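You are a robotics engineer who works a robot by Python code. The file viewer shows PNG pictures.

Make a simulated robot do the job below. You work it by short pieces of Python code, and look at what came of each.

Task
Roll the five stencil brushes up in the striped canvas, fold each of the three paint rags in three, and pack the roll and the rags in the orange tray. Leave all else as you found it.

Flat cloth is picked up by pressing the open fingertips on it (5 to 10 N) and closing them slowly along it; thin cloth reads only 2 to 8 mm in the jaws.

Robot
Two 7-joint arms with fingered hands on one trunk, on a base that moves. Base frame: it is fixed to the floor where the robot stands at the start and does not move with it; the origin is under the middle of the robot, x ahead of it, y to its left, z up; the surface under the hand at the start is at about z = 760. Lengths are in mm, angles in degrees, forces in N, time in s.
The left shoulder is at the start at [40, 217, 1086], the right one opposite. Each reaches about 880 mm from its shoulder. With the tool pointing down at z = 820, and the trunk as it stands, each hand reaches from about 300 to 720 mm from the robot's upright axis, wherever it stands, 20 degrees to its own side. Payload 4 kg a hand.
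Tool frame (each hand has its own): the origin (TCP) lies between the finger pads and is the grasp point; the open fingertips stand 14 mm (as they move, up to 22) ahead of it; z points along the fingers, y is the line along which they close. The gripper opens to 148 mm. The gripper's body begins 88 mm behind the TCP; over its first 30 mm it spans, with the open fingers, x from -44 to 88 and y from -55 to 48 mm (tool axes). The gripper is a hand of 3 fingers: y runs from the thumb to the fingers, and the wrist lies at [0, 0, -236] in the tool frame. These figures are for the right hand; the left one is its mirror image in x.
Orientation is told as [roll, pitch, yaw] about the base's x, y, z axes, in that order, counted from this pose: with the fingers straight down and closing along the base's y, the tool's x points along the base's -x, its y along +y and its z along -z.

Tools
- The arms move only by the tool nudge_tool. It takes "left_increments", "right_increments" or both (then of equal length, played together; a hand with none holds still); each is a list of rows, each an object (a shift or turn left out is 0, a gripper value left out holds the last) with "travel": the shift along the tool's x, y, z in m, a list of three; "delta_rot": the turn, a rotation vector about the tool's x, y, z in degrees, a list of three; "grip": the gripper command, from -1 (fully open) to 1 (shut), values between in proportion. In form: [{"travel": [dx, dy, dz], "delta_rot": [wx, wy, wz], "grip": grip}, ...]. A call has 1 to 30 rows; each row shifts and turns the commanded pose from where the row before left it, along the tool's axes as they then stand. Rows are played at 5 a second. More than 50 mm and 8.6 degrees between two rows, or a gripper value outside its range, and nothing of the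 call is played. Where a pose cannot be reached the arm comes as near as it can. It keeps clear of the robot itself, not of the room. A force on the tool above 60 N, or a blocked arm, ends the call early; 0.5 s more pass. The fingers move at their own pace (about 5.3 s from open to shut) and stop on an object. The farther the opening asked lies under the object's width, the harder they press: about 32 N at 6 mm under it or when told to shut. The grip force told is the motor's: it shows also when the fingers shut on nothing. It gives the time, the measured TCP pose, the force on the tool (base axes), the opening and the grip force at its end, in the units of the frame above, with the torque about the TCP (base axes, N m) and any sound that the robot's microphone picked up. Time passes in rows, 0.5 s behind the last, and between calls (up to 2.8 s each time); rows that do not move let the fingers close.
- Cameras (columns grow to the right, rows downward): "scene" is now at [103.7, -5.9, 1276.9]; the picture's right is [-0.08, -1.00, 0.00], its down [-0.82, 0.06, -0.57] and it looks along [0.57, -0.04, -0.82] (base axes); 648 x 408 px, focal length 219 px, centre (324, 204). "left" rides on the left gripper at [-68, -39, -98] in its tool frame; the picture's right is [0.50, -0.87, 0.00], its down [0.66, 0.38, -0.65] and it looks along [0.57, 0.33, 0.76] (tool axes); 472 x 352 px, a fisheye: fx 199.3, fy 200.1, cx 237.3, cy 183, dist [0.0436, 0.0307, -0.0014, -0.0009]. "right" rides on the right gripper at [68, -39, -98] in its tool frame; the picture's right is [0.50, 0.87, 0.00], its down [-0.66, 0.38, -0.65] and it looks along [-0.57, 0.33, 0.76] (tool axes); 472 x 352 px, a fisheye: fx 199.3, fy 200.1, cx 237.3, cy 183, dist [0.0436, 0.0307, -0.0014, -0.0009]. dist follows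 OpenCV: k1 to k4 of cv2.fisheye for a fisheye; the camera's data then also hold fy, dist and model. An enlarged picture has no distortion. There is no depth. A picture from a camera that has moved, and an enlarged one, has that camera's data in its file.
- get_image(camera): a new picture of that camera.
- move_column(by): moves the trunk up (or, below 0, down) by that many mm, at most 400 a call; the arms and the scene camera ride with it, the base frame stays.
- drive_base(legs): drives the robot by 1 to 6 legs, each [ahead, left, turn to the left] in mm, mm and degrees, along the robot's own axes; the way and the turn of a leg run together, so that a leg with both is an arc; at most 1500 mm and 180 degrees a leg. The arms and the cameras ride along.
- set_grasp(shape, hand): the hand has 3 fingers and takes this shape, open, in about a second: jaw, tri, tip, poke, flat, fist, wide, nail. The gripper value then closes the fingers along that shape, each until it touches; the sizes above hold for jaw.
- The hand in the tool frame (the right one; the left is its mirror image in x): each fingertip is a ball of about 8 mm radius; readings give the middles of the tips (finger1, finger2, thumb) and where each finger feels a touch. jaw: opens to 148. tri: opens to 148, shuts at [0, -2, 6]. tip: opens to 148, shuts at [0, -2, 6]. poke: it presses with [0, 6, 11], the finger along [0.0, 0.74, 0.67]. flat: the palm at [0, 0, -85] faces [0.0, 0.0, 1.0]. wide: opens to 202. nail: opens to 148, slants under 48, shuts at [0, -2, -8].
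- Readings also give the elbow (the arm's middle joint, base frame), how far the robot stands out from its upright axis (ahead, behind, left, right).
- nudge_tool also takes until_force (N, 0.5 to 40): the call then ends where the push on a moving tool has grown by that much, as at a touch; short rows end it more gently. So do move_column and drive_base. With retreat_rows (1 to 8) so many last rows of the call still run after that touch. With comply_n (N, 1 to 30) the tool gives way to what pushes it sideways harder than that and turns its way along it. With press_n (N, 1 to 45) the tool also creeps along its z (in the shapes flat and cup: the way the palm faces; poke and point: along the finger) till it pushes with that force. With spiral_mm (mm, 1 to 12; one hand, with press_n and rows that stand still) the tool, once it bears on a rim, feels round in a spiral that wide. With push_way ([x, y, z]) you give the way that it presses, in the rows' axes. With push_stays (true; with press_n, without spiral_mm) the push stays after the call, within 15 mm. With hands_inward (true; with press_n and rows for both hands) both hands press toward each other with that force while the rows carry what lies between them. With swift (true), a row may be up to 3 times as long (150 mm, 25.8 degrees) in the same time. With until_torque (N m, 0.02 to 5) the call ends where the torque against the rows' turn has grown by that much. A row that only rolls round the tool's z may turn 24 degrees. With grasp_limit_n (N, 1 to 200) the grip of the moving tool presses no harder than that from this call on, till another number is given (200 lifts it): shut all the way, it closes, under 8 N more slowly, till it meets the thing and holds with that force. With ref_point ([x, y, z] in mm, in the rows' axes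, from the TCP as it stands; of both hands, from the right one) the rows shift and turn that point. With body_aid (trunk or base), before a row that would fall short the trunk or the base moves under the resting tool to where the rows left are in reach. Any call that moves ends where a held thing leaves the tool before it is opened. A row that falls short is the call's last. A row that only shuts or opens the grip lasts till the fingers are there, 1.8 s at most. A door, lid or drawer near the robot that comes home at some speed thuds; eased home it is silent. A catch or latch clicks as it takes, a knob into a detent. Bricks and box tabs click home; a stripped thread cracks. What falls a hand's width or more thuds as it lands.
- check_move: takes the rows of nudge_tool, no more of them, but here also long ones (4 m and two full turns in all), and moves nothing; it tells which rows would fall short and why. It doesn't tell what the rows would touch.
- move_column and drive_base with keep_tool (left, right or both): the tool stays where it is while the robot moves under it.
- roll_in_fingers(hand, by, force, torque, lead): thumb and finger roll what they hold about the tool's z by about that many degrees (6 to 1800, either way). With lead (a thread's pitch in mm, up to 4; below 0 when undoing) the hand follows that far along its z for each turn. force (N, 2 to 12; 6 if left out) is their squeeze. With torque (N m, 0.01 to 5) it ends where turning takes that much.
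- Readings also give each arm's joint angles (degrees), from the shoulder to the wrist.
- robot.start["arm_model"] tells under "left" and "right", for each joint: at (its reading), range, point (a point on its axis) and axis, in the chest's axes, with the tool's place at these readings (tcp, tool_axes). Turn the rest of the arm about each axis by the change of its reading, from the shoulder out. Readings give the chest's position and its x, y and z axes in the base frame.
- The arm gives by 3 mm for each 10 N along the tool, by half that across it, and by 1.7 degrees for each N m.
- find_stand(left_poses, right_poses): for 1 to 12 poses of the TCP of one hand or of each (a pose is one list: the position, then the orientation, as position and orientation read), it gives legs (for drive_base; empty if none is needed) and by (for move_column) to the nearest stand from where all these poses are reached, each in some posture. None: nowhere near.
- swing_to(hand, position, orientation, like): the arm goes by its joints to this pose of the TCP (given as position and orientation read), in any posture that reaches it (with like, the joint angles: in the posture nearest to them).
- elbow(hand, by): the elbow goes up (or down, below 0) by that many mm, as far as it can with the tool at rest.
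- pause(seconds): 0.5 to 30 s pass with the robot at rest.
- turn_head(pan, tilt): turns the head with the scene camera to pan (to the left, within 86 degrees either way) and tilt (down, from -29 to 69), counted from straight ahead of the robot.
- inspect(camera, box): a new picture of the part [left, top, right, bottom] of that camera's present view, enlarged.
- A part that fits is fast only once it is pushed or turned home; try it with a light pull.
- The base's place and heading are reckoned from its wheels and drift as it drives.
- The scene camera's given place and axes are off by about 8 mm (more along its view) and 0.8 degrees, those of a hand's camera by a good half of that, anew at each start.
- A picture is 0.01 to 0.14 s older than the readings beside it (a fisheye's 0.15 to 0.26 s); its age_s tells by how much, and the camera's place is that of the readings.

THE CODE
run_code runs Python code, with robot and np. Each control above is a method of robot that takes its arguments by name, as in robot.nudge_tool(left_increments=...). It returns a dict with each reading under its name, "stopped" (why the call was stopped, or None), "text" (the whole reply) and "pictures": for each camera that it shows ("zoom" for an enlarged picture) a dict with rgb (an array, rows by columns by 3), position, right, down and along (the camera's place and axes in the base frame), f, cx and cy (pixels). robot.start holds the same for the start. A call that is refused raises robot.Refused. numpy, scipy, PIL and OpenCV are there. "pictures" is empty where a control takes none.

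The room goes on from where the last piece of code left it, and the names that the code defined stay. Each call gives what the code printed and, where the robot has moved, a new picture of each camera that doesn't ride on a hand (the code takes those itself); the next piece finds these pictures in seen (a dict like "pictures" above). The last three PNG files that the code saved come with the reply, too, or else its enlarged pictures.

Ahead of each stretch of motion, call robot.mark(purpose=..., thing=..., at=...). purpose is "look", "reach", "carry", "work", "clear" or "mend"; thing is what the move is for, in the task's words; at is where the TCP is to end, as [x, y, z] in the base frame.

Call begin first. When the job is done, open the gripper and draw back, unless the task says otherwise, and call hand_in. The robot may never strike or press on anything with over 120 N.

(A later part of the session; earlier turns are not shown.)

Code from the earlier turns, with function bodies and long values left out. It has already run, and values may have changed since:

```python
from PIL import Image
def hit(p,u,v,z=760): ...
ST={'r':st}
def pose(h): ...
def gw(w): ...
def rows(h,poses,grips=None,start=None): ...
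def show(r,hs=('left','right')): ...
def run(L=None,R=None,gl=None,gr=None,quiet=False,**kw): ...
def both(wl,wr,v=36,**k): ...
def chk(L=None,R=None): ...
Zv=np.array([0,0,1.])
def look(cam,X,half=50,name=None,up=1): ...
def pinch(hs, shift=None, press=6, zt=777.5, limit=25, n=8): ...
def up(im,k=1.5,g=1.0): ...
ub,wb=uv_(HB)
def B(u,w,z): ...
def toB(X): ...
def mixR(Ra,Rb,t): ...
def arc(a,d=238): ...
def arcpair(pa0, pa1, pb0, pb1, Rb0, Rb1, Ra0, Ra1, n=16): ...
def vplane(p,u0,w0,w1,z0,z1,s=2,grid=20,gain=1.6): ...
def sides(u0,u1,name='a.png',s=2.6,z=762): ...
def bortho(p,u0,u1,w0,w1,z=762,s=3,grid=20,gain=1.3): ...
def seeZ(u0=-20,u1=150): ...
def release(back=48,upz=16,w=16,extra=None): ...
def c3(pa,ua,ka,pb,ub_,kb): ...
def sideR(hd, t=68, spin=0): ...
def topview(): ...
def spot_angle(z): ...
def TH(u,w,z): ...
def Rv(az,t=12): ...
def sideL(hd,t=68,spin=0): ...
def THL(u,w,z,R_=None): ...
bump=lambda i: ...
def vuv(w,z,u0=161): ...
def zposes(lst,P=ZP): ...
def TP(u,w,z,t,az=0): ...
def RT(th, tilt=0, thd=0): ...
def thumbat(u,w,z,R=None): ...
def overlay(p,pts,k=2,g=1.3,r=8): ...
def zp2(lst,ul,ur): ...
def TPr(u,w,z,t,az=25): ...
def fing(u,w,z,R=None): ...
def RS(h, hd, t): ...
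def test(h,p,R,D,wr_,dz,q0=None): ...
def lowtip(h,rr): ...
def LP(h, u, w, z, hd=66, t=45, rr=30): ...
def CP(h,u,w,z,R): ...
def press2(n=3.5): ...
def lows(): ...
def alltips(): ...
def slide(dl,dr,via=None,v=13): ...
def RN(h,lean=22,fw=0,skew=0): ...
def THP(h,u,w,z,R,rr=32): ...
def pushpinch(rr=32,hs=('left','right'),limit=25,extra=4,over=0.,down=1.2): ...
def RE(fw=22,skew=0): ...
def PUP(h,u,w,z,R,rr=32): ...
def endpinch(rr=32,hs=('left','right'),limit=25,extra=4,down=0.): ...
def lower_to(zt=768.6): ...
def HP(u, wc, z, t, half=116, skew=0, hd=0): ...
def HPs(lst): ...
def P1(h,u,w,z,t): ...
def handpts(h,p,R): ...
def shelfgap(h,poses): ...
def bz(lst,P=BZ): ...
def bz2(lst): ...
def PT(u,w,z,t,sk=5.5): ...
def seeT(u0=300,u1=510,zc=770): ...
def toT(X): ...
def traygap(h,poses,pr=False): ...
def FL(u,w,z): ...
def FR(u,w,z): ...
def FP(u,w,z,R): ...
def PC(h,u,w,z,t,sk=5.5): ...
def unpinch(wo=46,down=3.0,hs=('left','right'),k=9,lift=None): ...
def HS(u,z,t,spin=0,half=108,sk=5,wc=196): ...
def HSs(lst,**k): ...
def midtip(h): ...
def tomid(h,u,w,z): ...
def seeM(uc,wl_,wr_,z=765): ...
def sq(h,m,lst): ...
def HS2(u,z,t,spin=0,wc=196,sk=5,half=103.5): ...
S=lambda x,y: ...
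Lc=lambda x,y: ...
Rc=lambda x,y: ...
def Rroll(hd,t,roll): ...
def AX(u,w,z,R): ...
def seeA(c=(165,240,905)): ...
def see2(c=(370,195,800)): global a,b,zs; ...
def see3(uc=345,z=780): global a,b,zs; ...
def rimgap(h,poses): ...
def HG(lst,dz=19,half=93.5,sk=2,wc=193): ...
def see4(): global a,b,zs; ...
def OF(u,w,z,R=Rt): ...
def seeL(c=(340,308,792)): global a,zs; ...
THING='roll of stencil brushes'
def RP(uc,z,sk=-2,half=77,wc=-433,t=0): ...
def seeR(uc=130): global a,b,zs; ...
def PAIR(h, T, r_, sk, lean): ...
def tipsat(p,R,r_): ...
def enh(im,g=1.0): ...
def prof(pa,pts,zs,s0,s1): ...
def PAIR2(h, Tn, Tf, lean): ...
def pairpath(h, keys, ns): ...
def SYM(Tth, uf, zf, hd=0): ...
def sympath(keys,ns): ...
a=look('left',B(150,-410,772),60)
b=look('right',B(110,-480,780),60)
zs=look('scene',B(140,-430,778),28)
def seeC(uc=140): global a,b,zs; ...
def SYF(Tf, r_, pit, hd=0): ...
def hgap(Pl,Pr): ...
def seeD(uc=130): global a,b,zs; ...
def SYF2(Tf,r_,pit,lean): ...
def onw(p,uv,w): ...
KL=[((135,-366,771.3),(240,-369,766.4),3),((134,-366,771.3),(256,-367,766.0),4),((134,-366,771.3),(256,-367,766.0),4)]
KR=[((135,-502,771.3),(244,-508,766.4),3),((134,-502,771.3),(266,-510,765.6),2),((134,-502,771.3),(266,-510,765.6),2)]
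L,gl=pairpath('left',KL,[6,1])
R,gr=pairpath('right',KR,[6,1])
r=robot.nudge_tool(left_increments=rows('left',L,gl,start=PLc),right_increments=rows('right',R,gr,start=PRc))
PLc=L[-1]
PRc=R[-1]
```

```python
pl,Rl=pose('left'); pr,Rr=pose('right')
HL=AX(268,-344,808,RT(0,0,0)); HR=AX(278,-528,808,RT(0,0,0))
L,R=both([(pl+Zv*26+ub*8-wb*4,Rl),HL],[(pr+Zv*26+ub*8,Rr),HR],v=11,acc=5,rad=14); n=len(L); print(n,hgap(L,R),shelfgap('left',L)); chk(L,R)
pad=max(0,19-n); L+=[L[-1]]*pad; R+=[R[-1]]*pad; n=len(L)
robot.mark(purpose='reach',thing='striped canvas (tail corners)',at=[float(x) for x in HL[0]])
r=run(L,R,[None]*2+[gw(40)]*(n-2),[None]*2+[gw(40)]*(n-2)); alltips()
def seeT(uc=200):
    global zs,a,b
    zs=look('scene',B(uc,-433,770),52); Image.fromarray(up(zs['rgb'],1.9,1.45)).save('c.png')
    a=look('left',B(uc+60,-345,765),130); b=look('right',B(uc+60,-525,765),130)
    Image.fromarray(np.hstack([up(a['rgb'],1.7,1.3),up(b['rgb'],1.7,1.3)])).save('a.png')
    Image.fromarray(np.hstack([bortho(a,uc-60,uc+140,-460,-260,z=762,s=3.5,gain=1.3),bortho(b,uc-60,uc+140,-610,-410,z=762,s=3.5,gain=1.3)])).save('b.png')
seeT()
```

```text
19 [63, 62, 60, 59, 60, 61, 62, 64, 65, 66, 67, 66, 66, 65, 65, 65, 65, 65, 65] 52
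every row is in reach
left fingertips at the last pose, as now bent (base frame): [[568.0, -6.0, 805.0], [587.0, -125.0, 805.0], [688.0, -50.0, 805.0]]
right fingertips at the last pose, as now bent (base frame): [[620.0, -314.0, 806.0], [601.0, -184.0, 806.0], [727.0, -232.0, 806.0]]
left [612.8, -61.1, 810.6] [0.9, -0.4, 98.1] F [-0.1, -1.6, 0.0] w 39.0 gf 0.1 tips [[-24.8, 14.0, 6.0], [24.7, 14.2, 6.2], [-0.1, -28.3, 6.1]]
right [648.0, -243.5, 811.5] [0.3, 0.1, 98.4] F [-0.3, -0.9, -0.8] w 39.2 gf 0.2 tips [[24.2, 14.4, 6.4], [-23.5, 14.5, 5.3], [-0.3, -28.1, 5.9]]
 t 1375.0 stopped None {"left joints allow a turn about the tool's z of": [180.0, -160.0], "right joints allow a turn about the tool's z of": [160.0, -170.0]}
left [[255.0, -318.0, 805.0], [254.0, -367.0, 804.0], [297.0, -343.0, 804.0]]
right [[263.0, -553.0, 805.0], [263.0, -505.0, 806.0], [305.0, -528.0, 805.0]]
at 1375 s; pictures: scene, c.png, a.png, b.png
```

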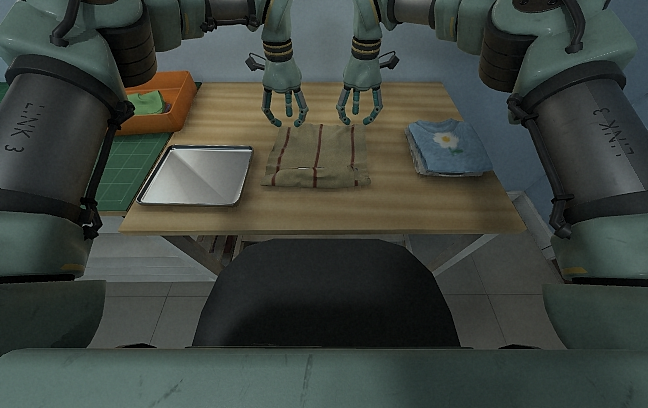

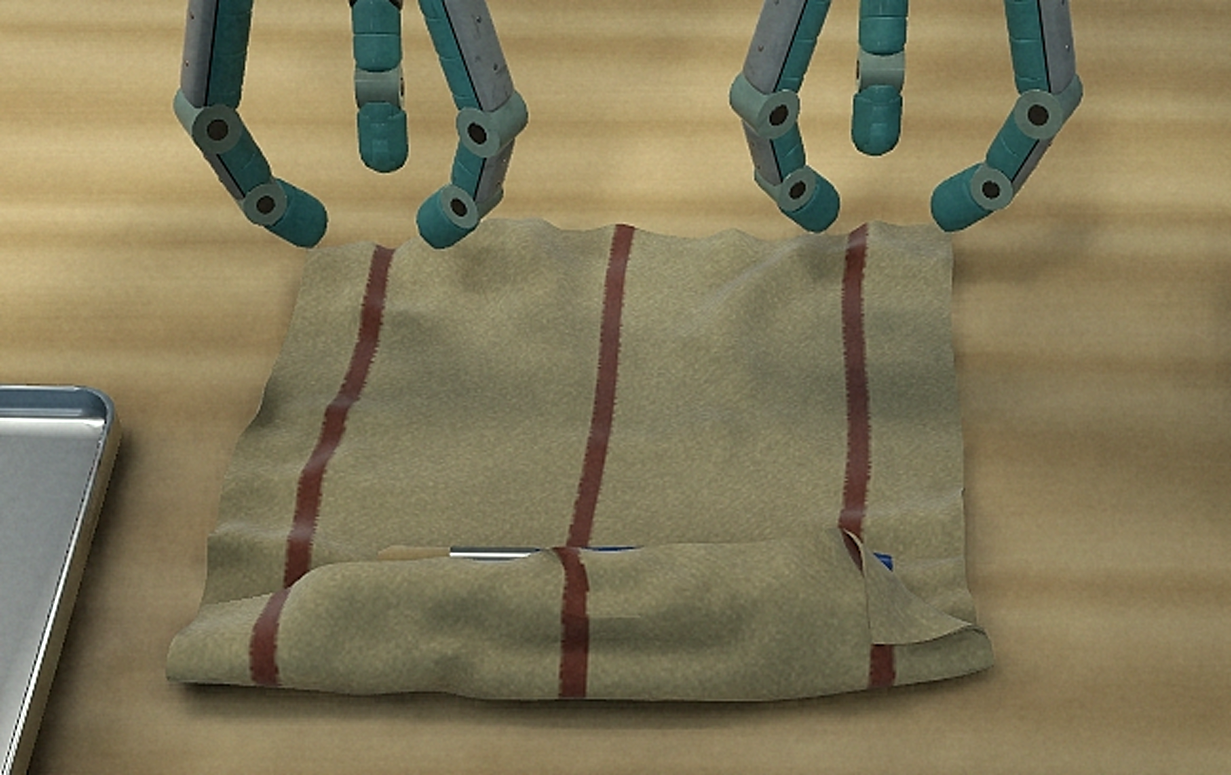

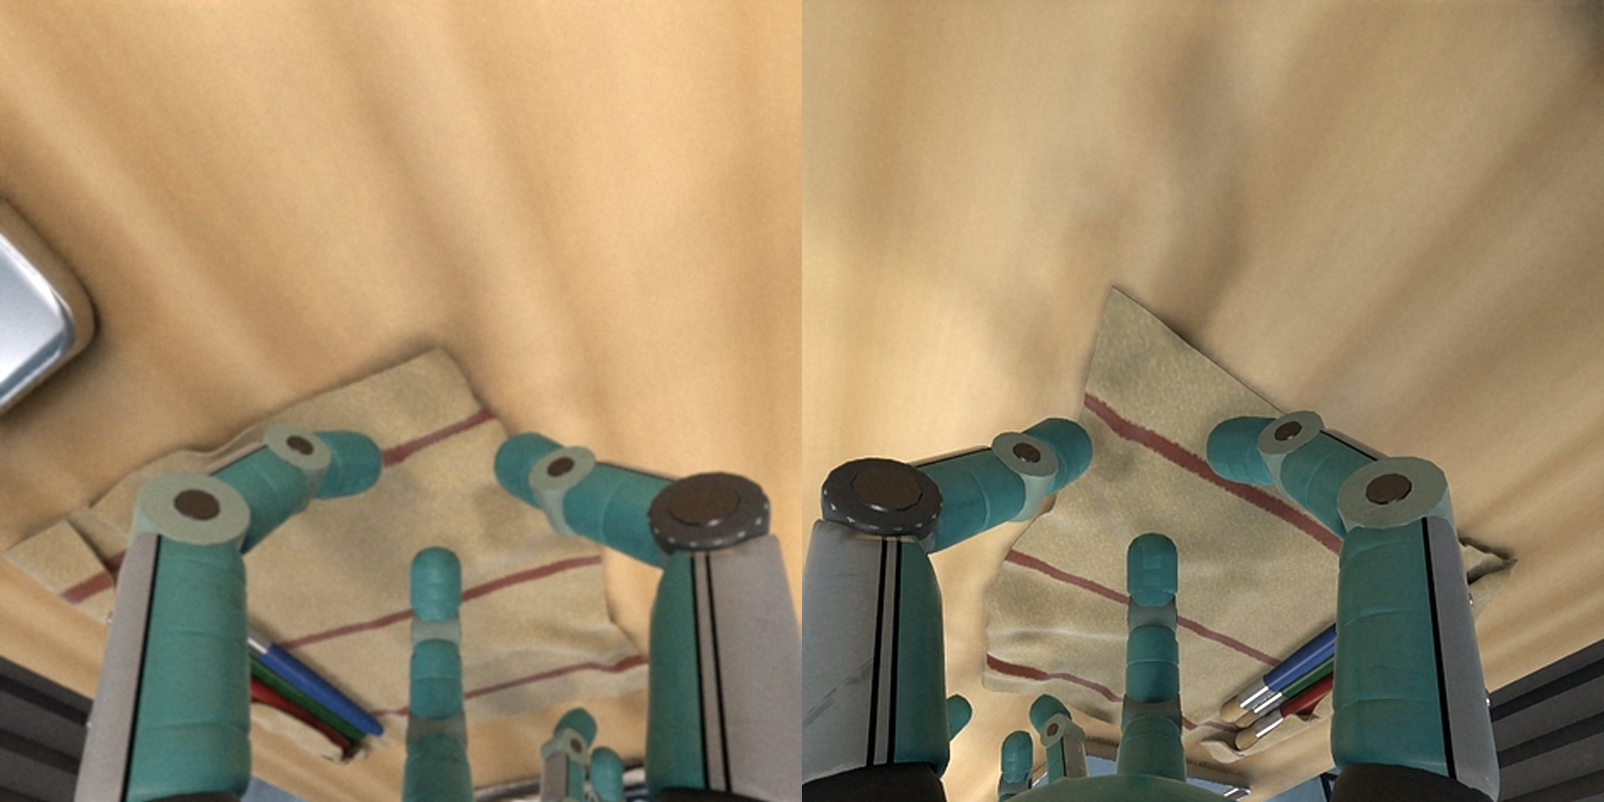

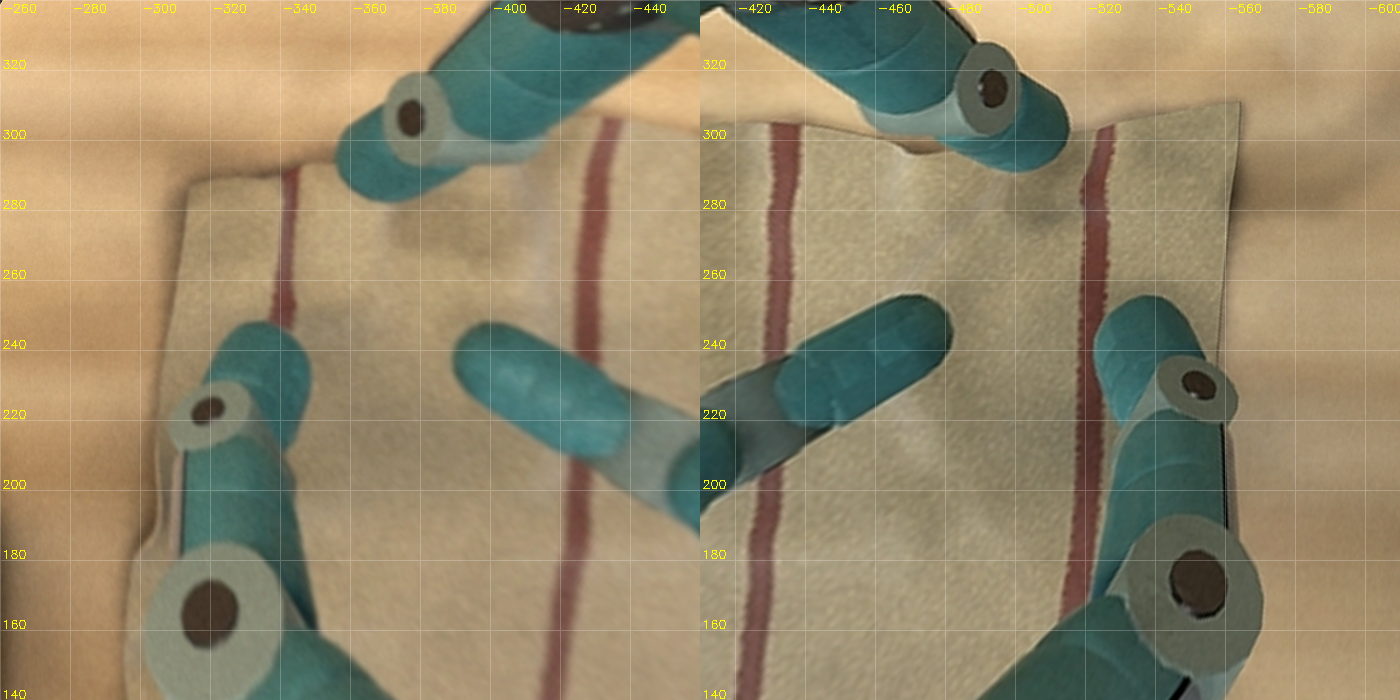

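```python
pL=AX(259,-340,770,RT(0,0,0)); pR=AX(273,-531,770,RT(0,0,0))
robot.mark(purpose='reach',thing='striped canvas (tail corners)',at=[float(x) for x in pL[0]])
r=pinch({'left':pL,'right':pR},n=10); alltips()
seeT()
```

```text
pressed [([603.2, -59.7, 776.6], [-0.6, -1.1, 5.6]), ([644.2, -246.6, 775.8], [-0.5, -0.6, 6.1])] None
left [603.6, -60.0, 776.9] [-0.5, 0.2, 98.7] F [1.8, -2.2, 5.2] w 2.2 gf 24.8 tips [[-7.5, 7.3, 6.1], [9.1, 5.1, 4.2], [-0.9, -5.2, 6.1]]
right [644.6, -246.3, 775.9] [-0.4, 0.0, 98.5] F [0.0, 0.5, 7.2] w 1.4 gf 24.6 tips [[9.3, 6.4, 6.2], [-10.0, 6.9, 4.1], [0.2, -5.4, 6.4]]
 t 1383.0 stopped None {'left_mean force': [1.11, -2.2, 5.65], 'right_mean force': [-0.35, 0.59, 6.97], "left joints allow a turn about the tool's z of": [180.0, -150.0], "right joints allow a turn about the tool's z of": [160.0, -180.0]}
left [[253.0, -333.0, 771.0], [255.0, -350.0, 773.0], [265.0, -339.0, 771.0]]
right [[267.0, -540.0, 770.0], [267.0, -521.0, 772.0], [279.0, -531.0, 770.0]]
at 1386 s; pictures: scene, c.png, a.png, b.png
```

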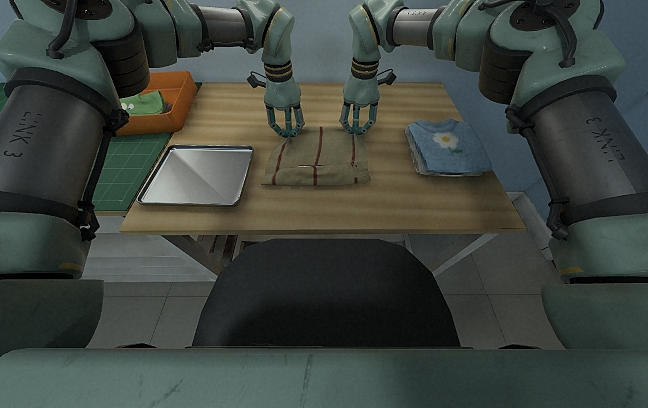

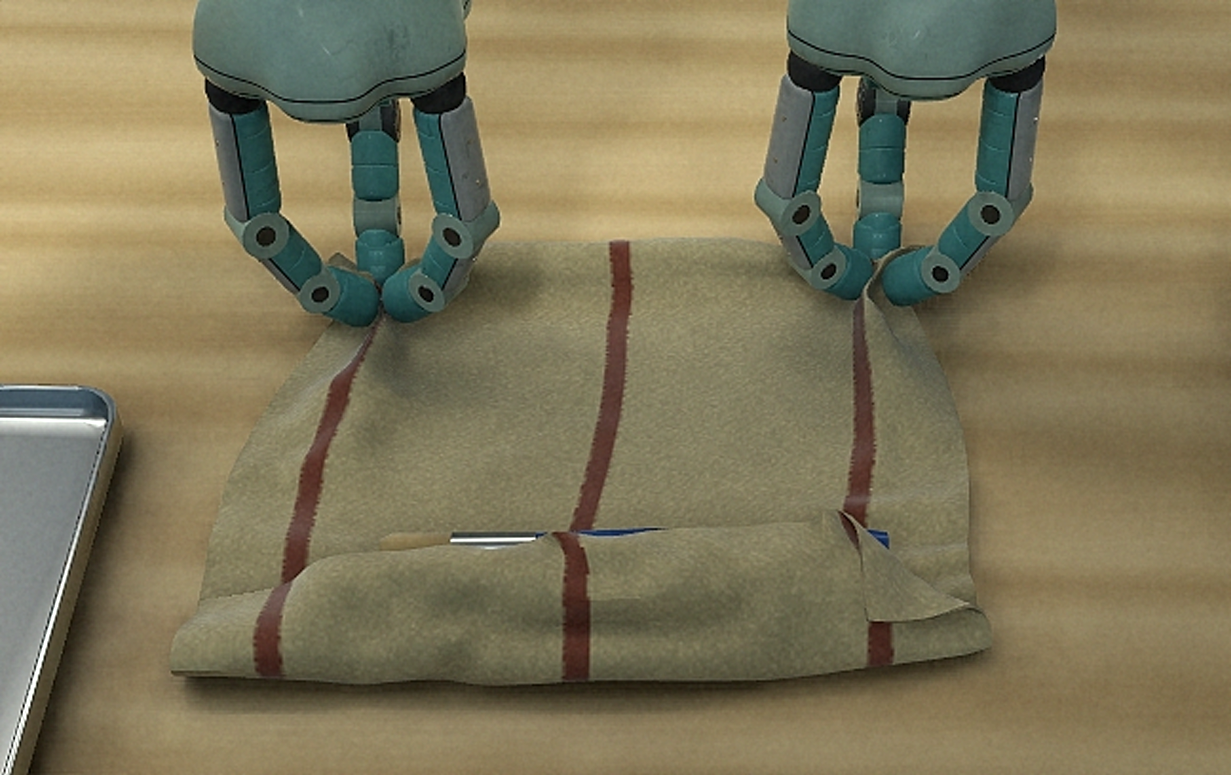

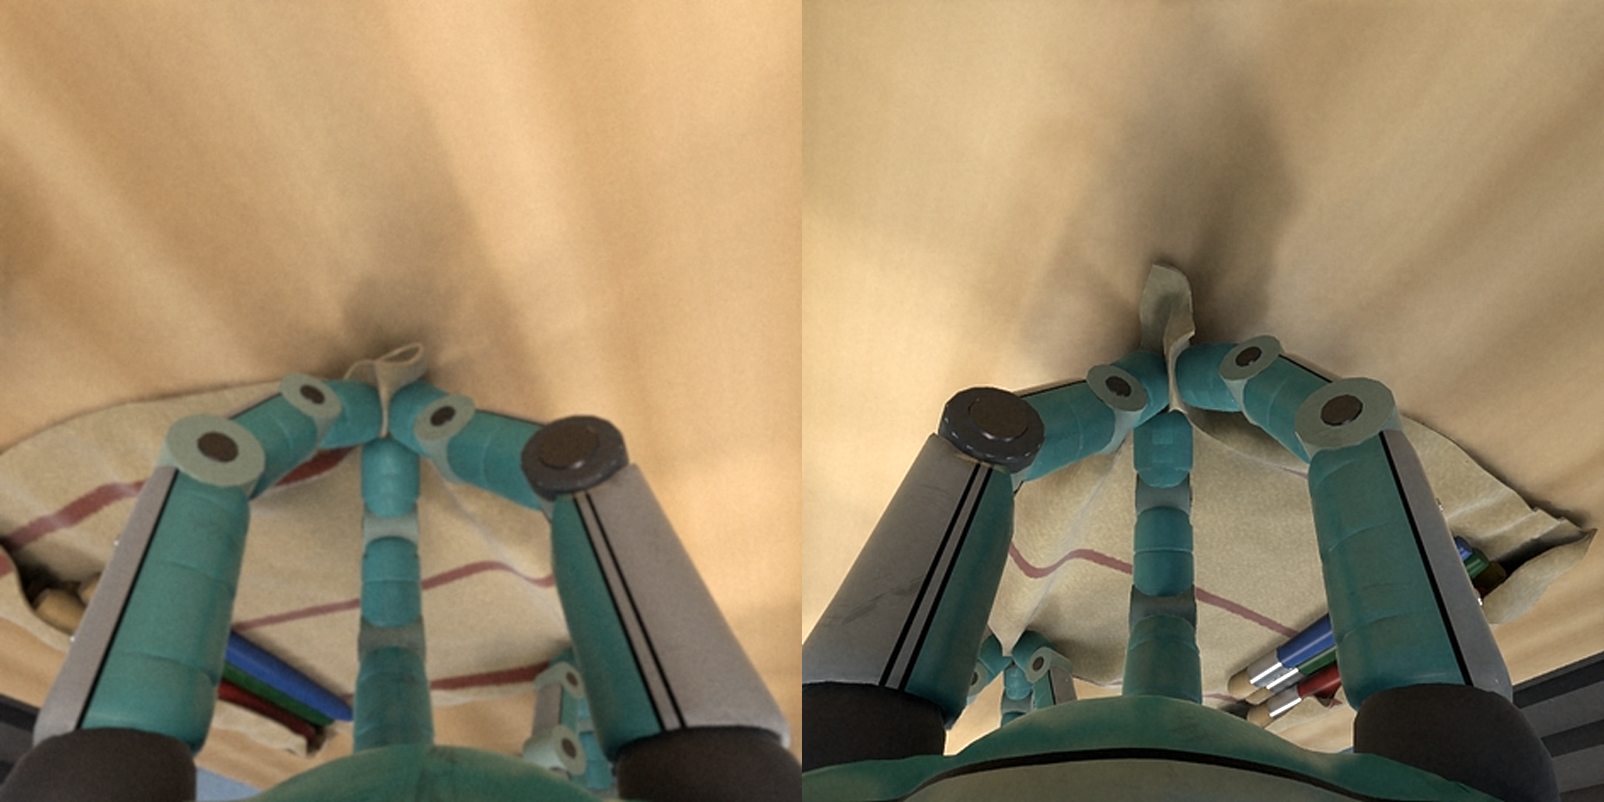

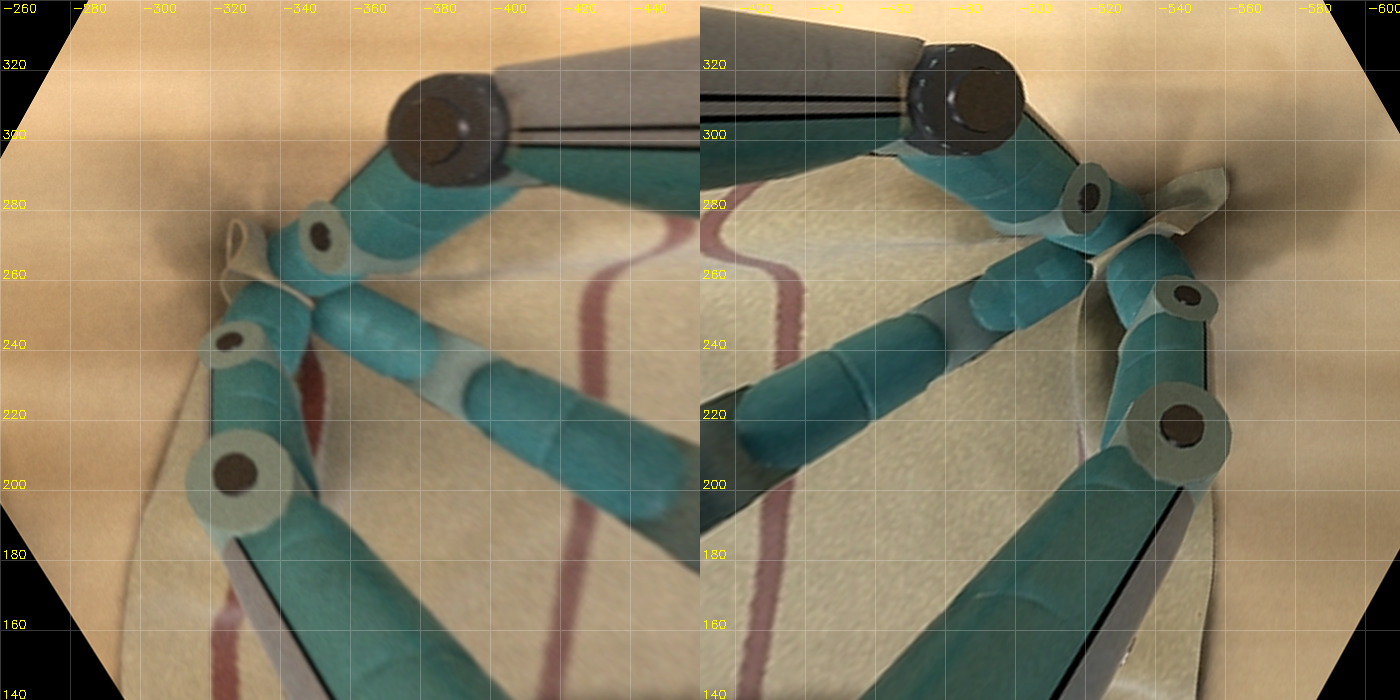

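```python
def WP(h,u,z,t):
    w={'left':-338,'right':-533}[h]; return AX(u,w,z,RT(0,t,0))
wl=[WP('left',252,795,0),WP('left',222,845,3),WP('left',170,876,10),WP('left',115,882,20),WP('left',70,862,28),WP('left',42,822,33),WP('left',34,803,35)]
wr=[WP('right',266,796,0),WP('right',234,850,3),WP('right',176,886,10),WP('right',115,893,20),WP('right',64,870,28),WP('right',32,826,33),WP('right',23,804,35)]
L,R=both(wl,wr,v=17,acc=6,rad=25); print(len(L),shelfgap('left',L)); chk(L,R)
robot.mark(purpose='work',thing='striped canvas (wrap the tail round the brushes)',at=[float(x) for x in L[-1][0]])
r=run(L,R); alltips()
seeD(95)
```

```text
24 31
left hand would fall short: row 21, 22, 23 (row 21: joint 4 at its end (1 is at the shoulder); short by 9.0 mm and 1.0 degrees; the last pose is in reach with the trunk moved by -150.0 mm; with body_aid the robot looks for a place from which the rows are in reach)
right hand would fall short: row 21, 22, 23 (row 21: joint 4 at its end (1 is at the shoulder); short by 9.0 mm and 1.0 degrees; the last pose is in reach with the trunk moved by -150.0 mm; with body_aid the robot looks for a place from which the rows are in reach)
left fingertips at the last pose, as now bent (base frame): [[372.0, -84.0, 796.0], [374.0, -100.0, 798.0], [384.0, -89.0, 803.0]]
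right fingertips at the last pose, as now bent (base frame): [[393.0, -294.0, 798.0], [390.0, -275.0, 800.0], [401.0, -284.0, 804.0]]
left [392.9, -89.8, 833.2] [-31.5, -0.2, 98.1] F [-0.1, -4.3, -1.4] w 2.2 gf 25.2 tips [[-7.5, 7.3, 6.1], [9.1, 5.1, 4.2], [-0.9, -5.2, 6.1]]
right [410.4, -281.6, 837.9] [-31.6, 0.1, 98.2] F [0.7, 1.1, 1.5] w 1.2 gf 24.9 tips [[9.3, 6.4, 6.2], [-10.0, 6.9, 4.1], [0.2, -5.4, 6.4]]
 t 1390.8 stopped None {'left hand out of reach, approached as far as the arm can': 'row 21 (row 21: joint 4 at its end (1 is at the shoulder); short by 9.0 mm and 1.0 degrees)', 'right hand out of reach, approached as far as the arm can': 'row 21 (row 21: joint 4 at its end (1 is at the shoulder); short by 9.0 mm and 1.0 degrees)', "left joints allow a turn about the tool's z of": [300.0, -110.0], "right joints allow a turn about the tool's z of": [110.0, -310.0]}
left [[44.0, -332.0, 824.0], [45.0, -348.0, 827.0], [55.0, -338.0, 831.0]]
right [[34.0, -541.0, 829.0], [33.0, -522.0, 831.0], [45.0, -532.0, 835.0]]
at 1395 s; pictures: scene, c.png, a.png, b.png
```

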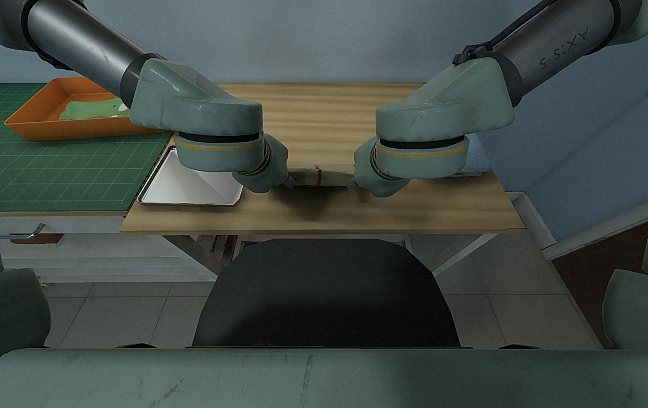

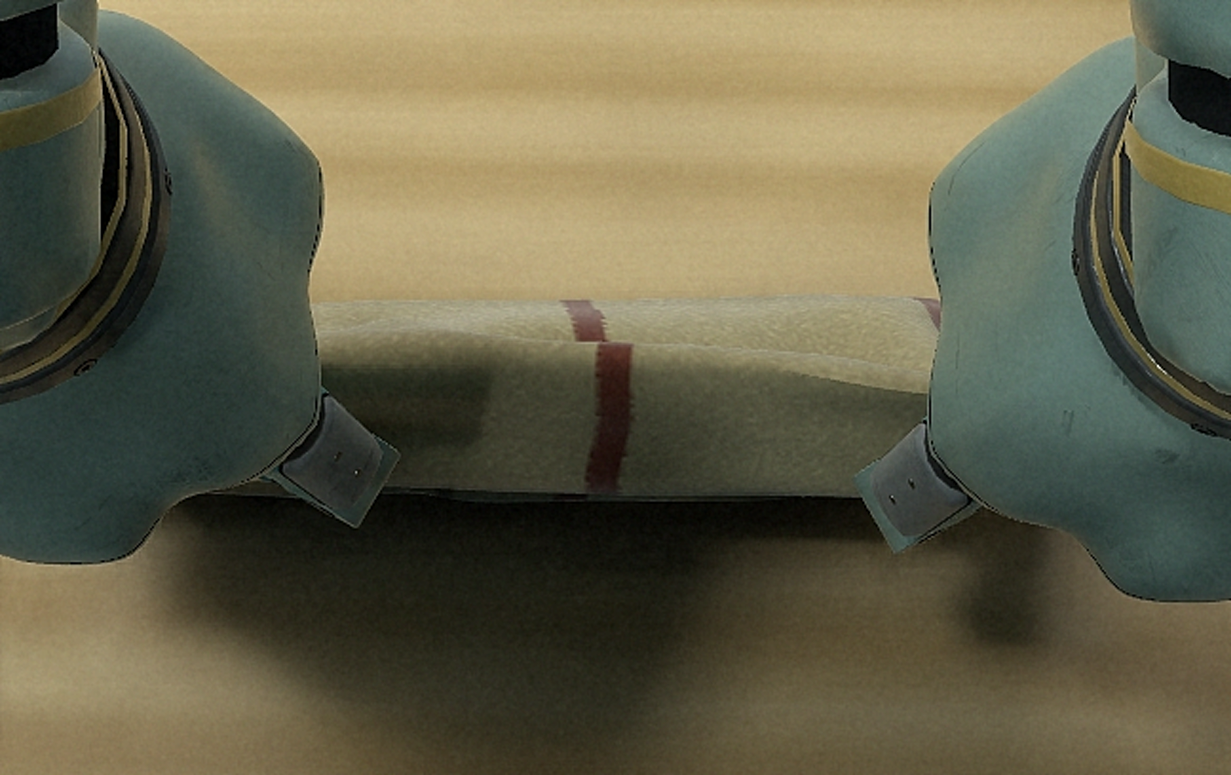

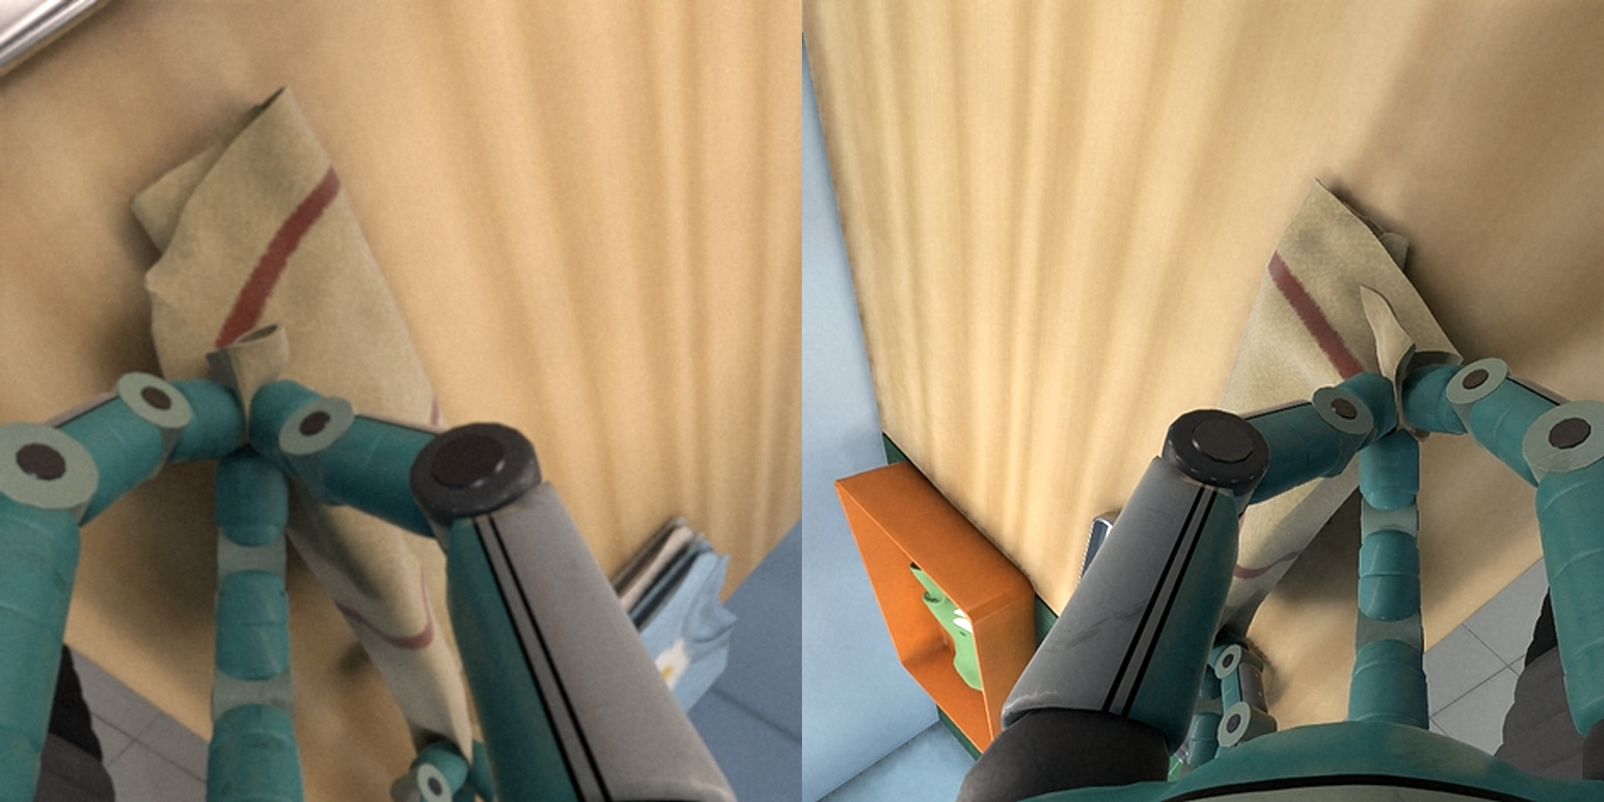

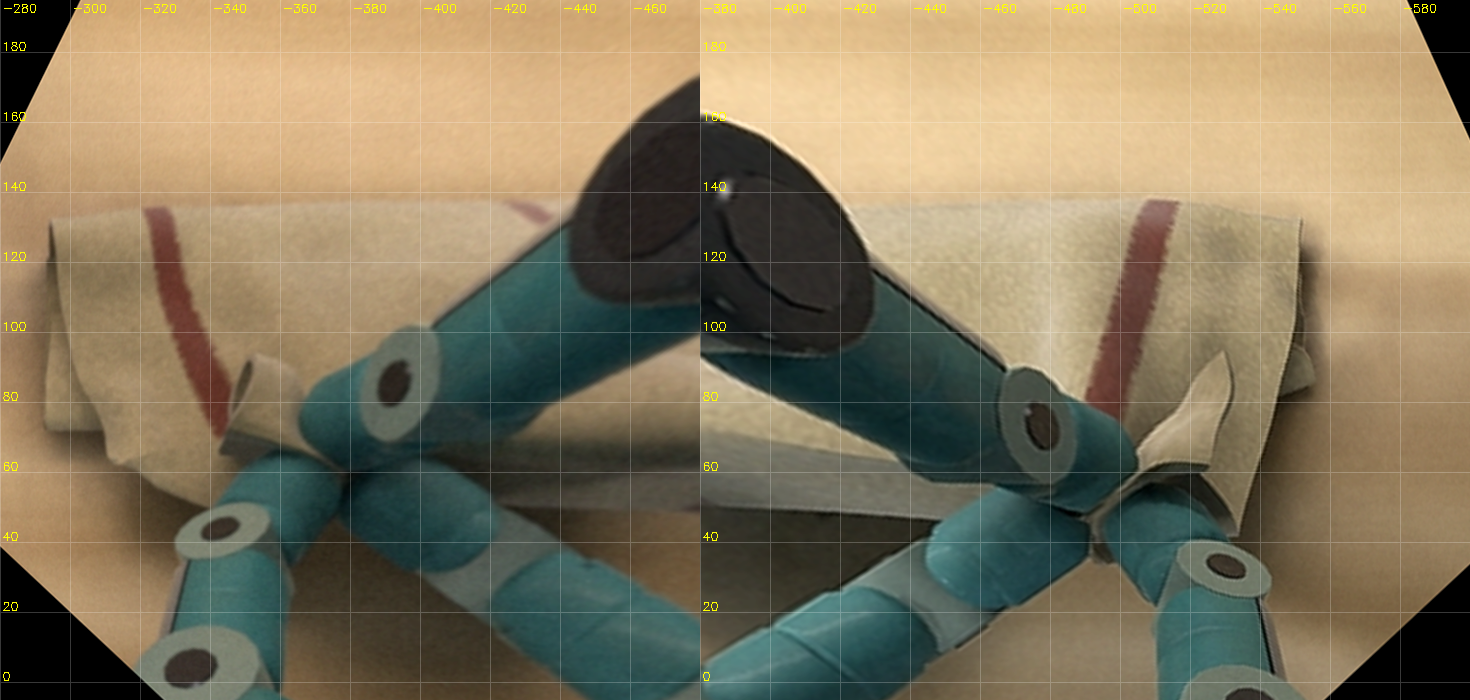

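```python
wl=[WP('left',36,803,22),WP('left',31,779,16)]; wr=[WP('right',25,805,22),WP('right',20,779,16)]
L,R=both(wl,wr,v=10,acc=5,rad=15)
def rel(h,u0):
    P=[WP(h,u0,779,16)]*2+[WP(h,u0-3*(i+1),779+0.5*i,16-0.8*i) for i in range(7)]+[WP(h,u0-24,790,9),WP(h,u0-24,803,7)]
    return P
gq=[gw(4),gw(8)]+[gw(12+4*i) for i in range(7)]+[gw(40)]*2
c=robot.check_move(left_increments=rows('left',L+rel('left',31)),right_increments=rows('right',R+rel('right',20))); print(c['text'][:500])
```

```text
every row is in reach
left fingertips at the last pose, as now bent (base frame): [[344.0, -88.0, 802.0], [347.0, -104.0, 804.0], [358.0, -93.0, 803.0]]
right fingertips at the last pose, as now bent (base frame): [[365.0, -299.0, 802.0], [363.0, -280.0, 804.0], [375.0, -289.0, 803.0]]
at 1399 s; pictures: scene
```

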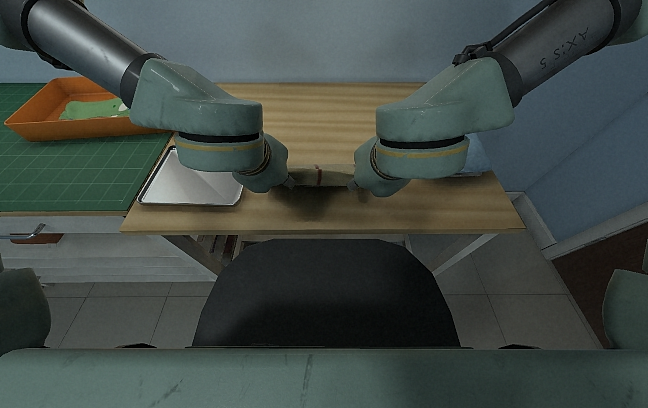

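```python
robot.mark(purpose='work',thing='striped canvas (wrap the tail round the brushes)',at=[float(x) for x in L[-1][0]])
r=run(L,R); alltips()
seeD(85)
```

```text
left [374.7, -92.3, 785.6] [-16.0, 0.4, 98.8] F [0.4, -5.1, -1.4] w 2.2 gf 25.2 tips [[-7.5, 7.3, 6.1], [9.1, 5.1, 4.2], [-0.9, -5.2, 6.1]]
right [392.1, -285.2, 785.3] [-15.6, 0.0, 98.5] F [0.2, 2.5, 1.2] w 1.2 gf 25.2 tips [[9.3, 6.4, 6.2], [-10.0, 6.9, 4.1], [0.2, -5.4, 6.4]]
 t 1401.9 stopped None {"left joints allow a turn about the tool's z of": [280.0, -130.0], "right joints allow a turn about the tool's z of": [120.0, -280.0]}
left [[23.0, -332.0, 778.0], [25.0, -348.0, 780.0], [35.0, -338.0, 781.0]]
right [[13.0, -542.0, 778.0], [12.0, -522.0, 779.0], [25.0, -533.0, 781.0]]
at 1402 s; pictures: scene, c.png, a.png, b.png
```

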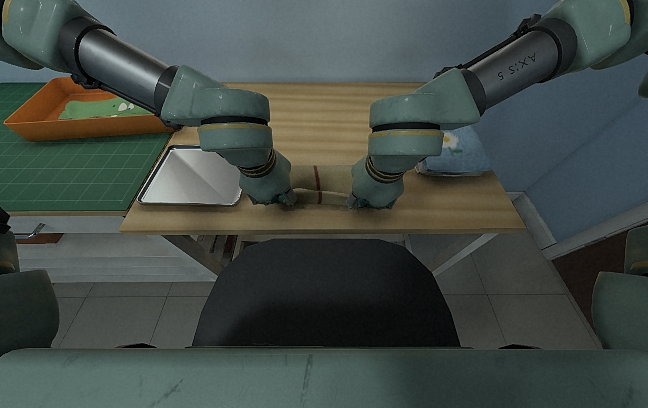

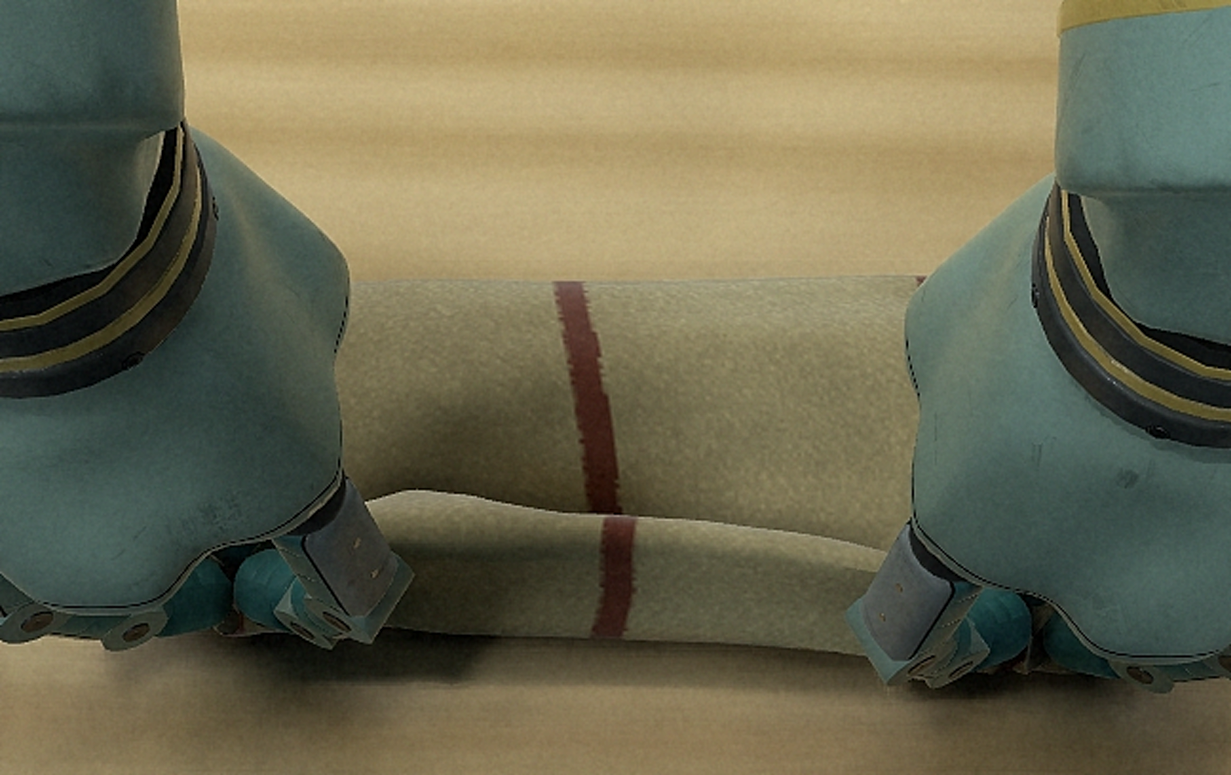

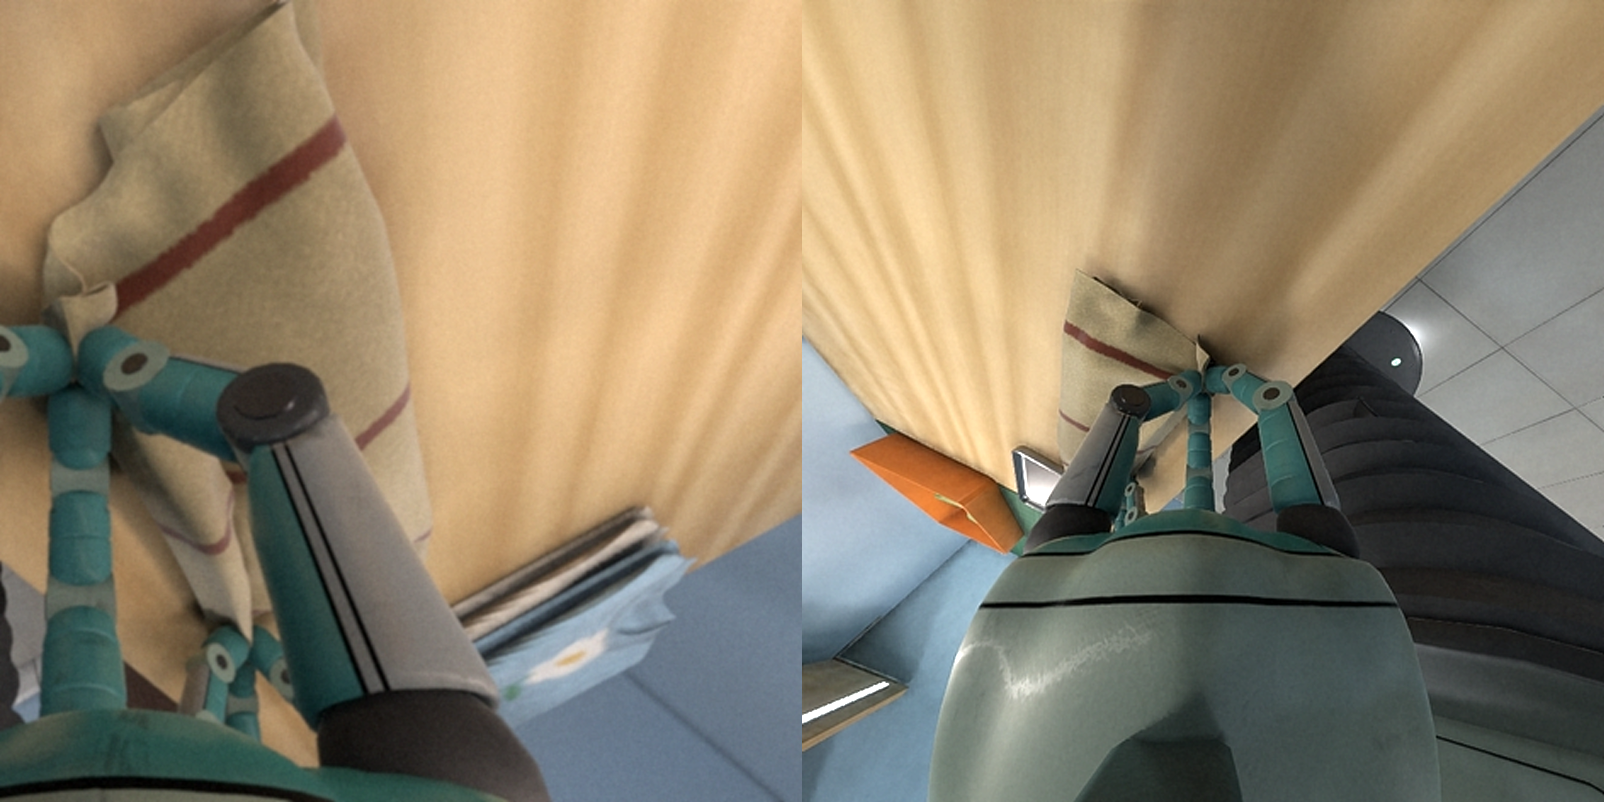

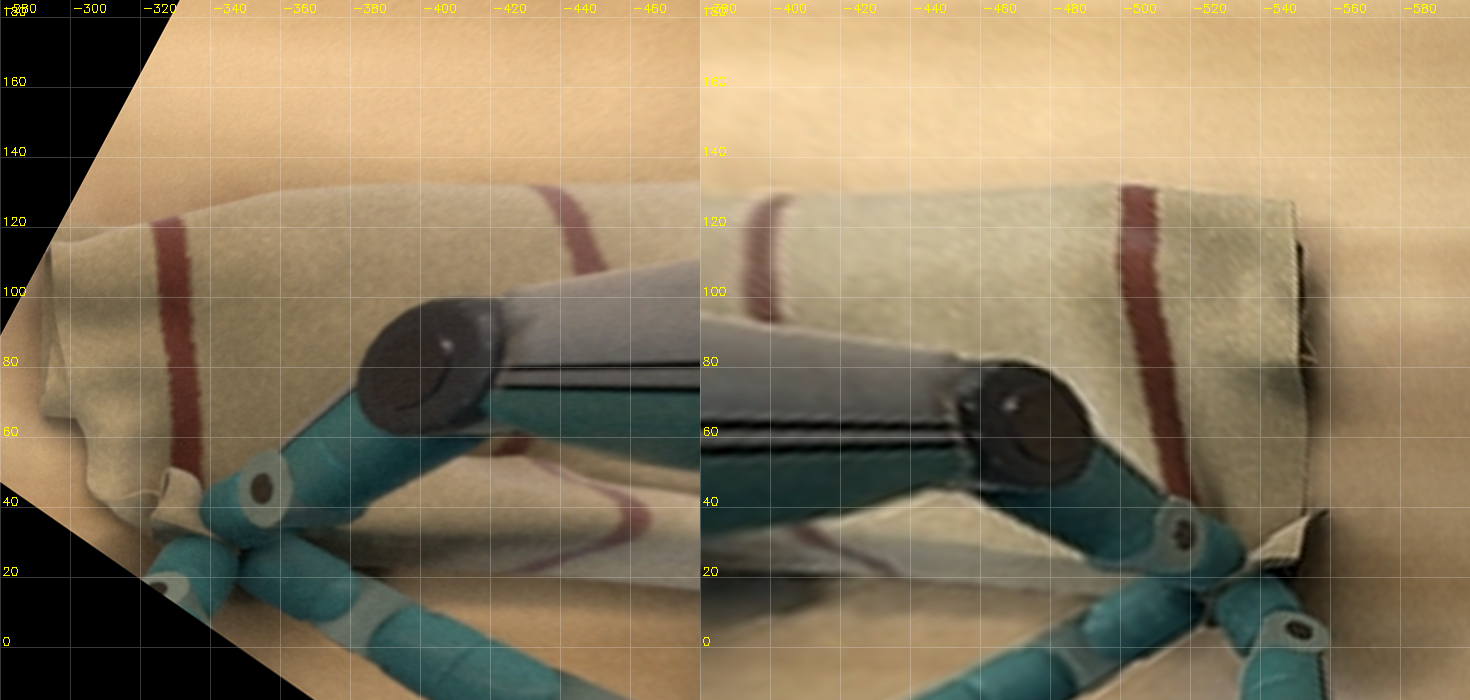

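```python
def rel(h,u0):
    P=[WP(h,u0,781,17),WP(h,u0,783,18)]+[WP(h,u0-3*(i+1),783,18-1.0*i) for i in range(7)]+[WP(h,u0-30,785,9),WP(h,u0-34,795,7),WP(h,u0-30,815,5)]
    return P
gq=[gw(4),gw(8)]+[gw(12+4*i) for i in range(7)]+[gw(40)]*3
L=rel('left',30); R=rel('right',19); chk(L,R)
robot.mark(purpose='clear',thing='striped canvas',at=[float(x) for x in L[-1][0]])
r=run(L,R,gq,gq); alltips()
seeD(75)
```

```text
every row is in reach
left fingertips at the last pose, as now bent (base frame): [[338.0, -88.0, 813.0], [341.0, -103.0, 815.0], [352.0, -93.0, 814.0]]
right fingertips at the last pose, as now bent (base frame): [[358.0, -300.0, 813.0], [357.0, -281.0, 816.0], [369.0, -290.0, 815.0]]
left [345.0, -93.9, 820.0] [-4.8, -0.3, 98.1] F [0.4, -1.7, -1.5] w 40.6 gf 0.1 tips [[-23.8, 14.4, 5.9], [24.9, 14.0, 5.9], [0.1, -27.3, 5.4]]
right [363.3, -290.9, 819.9] [-5.1, -0.2, 98.0] F [-0.4, -0.7, -0.2] w 39.4 gf 0.1 tips [[23.2, 13.4, 6.4], [-24.0, 13.2, 6.8], [0.2, -27.9, 5.9]]
 t 1405.4 stopped None {"left joints allow a turn about the tool's z of": [240.0, -100.0], "right joints allow a turn about the tool's z of": [100.0, -250.0]}
left [[-15.0, -312.0, 813.0], [-14.0, -361.0, 813.0], [27.0, -337.0, 817.0]]
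right [[-24.0, -557.0, 812.0], [-24.0, -510.0, 812.0], [17.0, -534.0, 817.0]]
at 1405 s; pictures: scene, c.png, a.png, b.png
```

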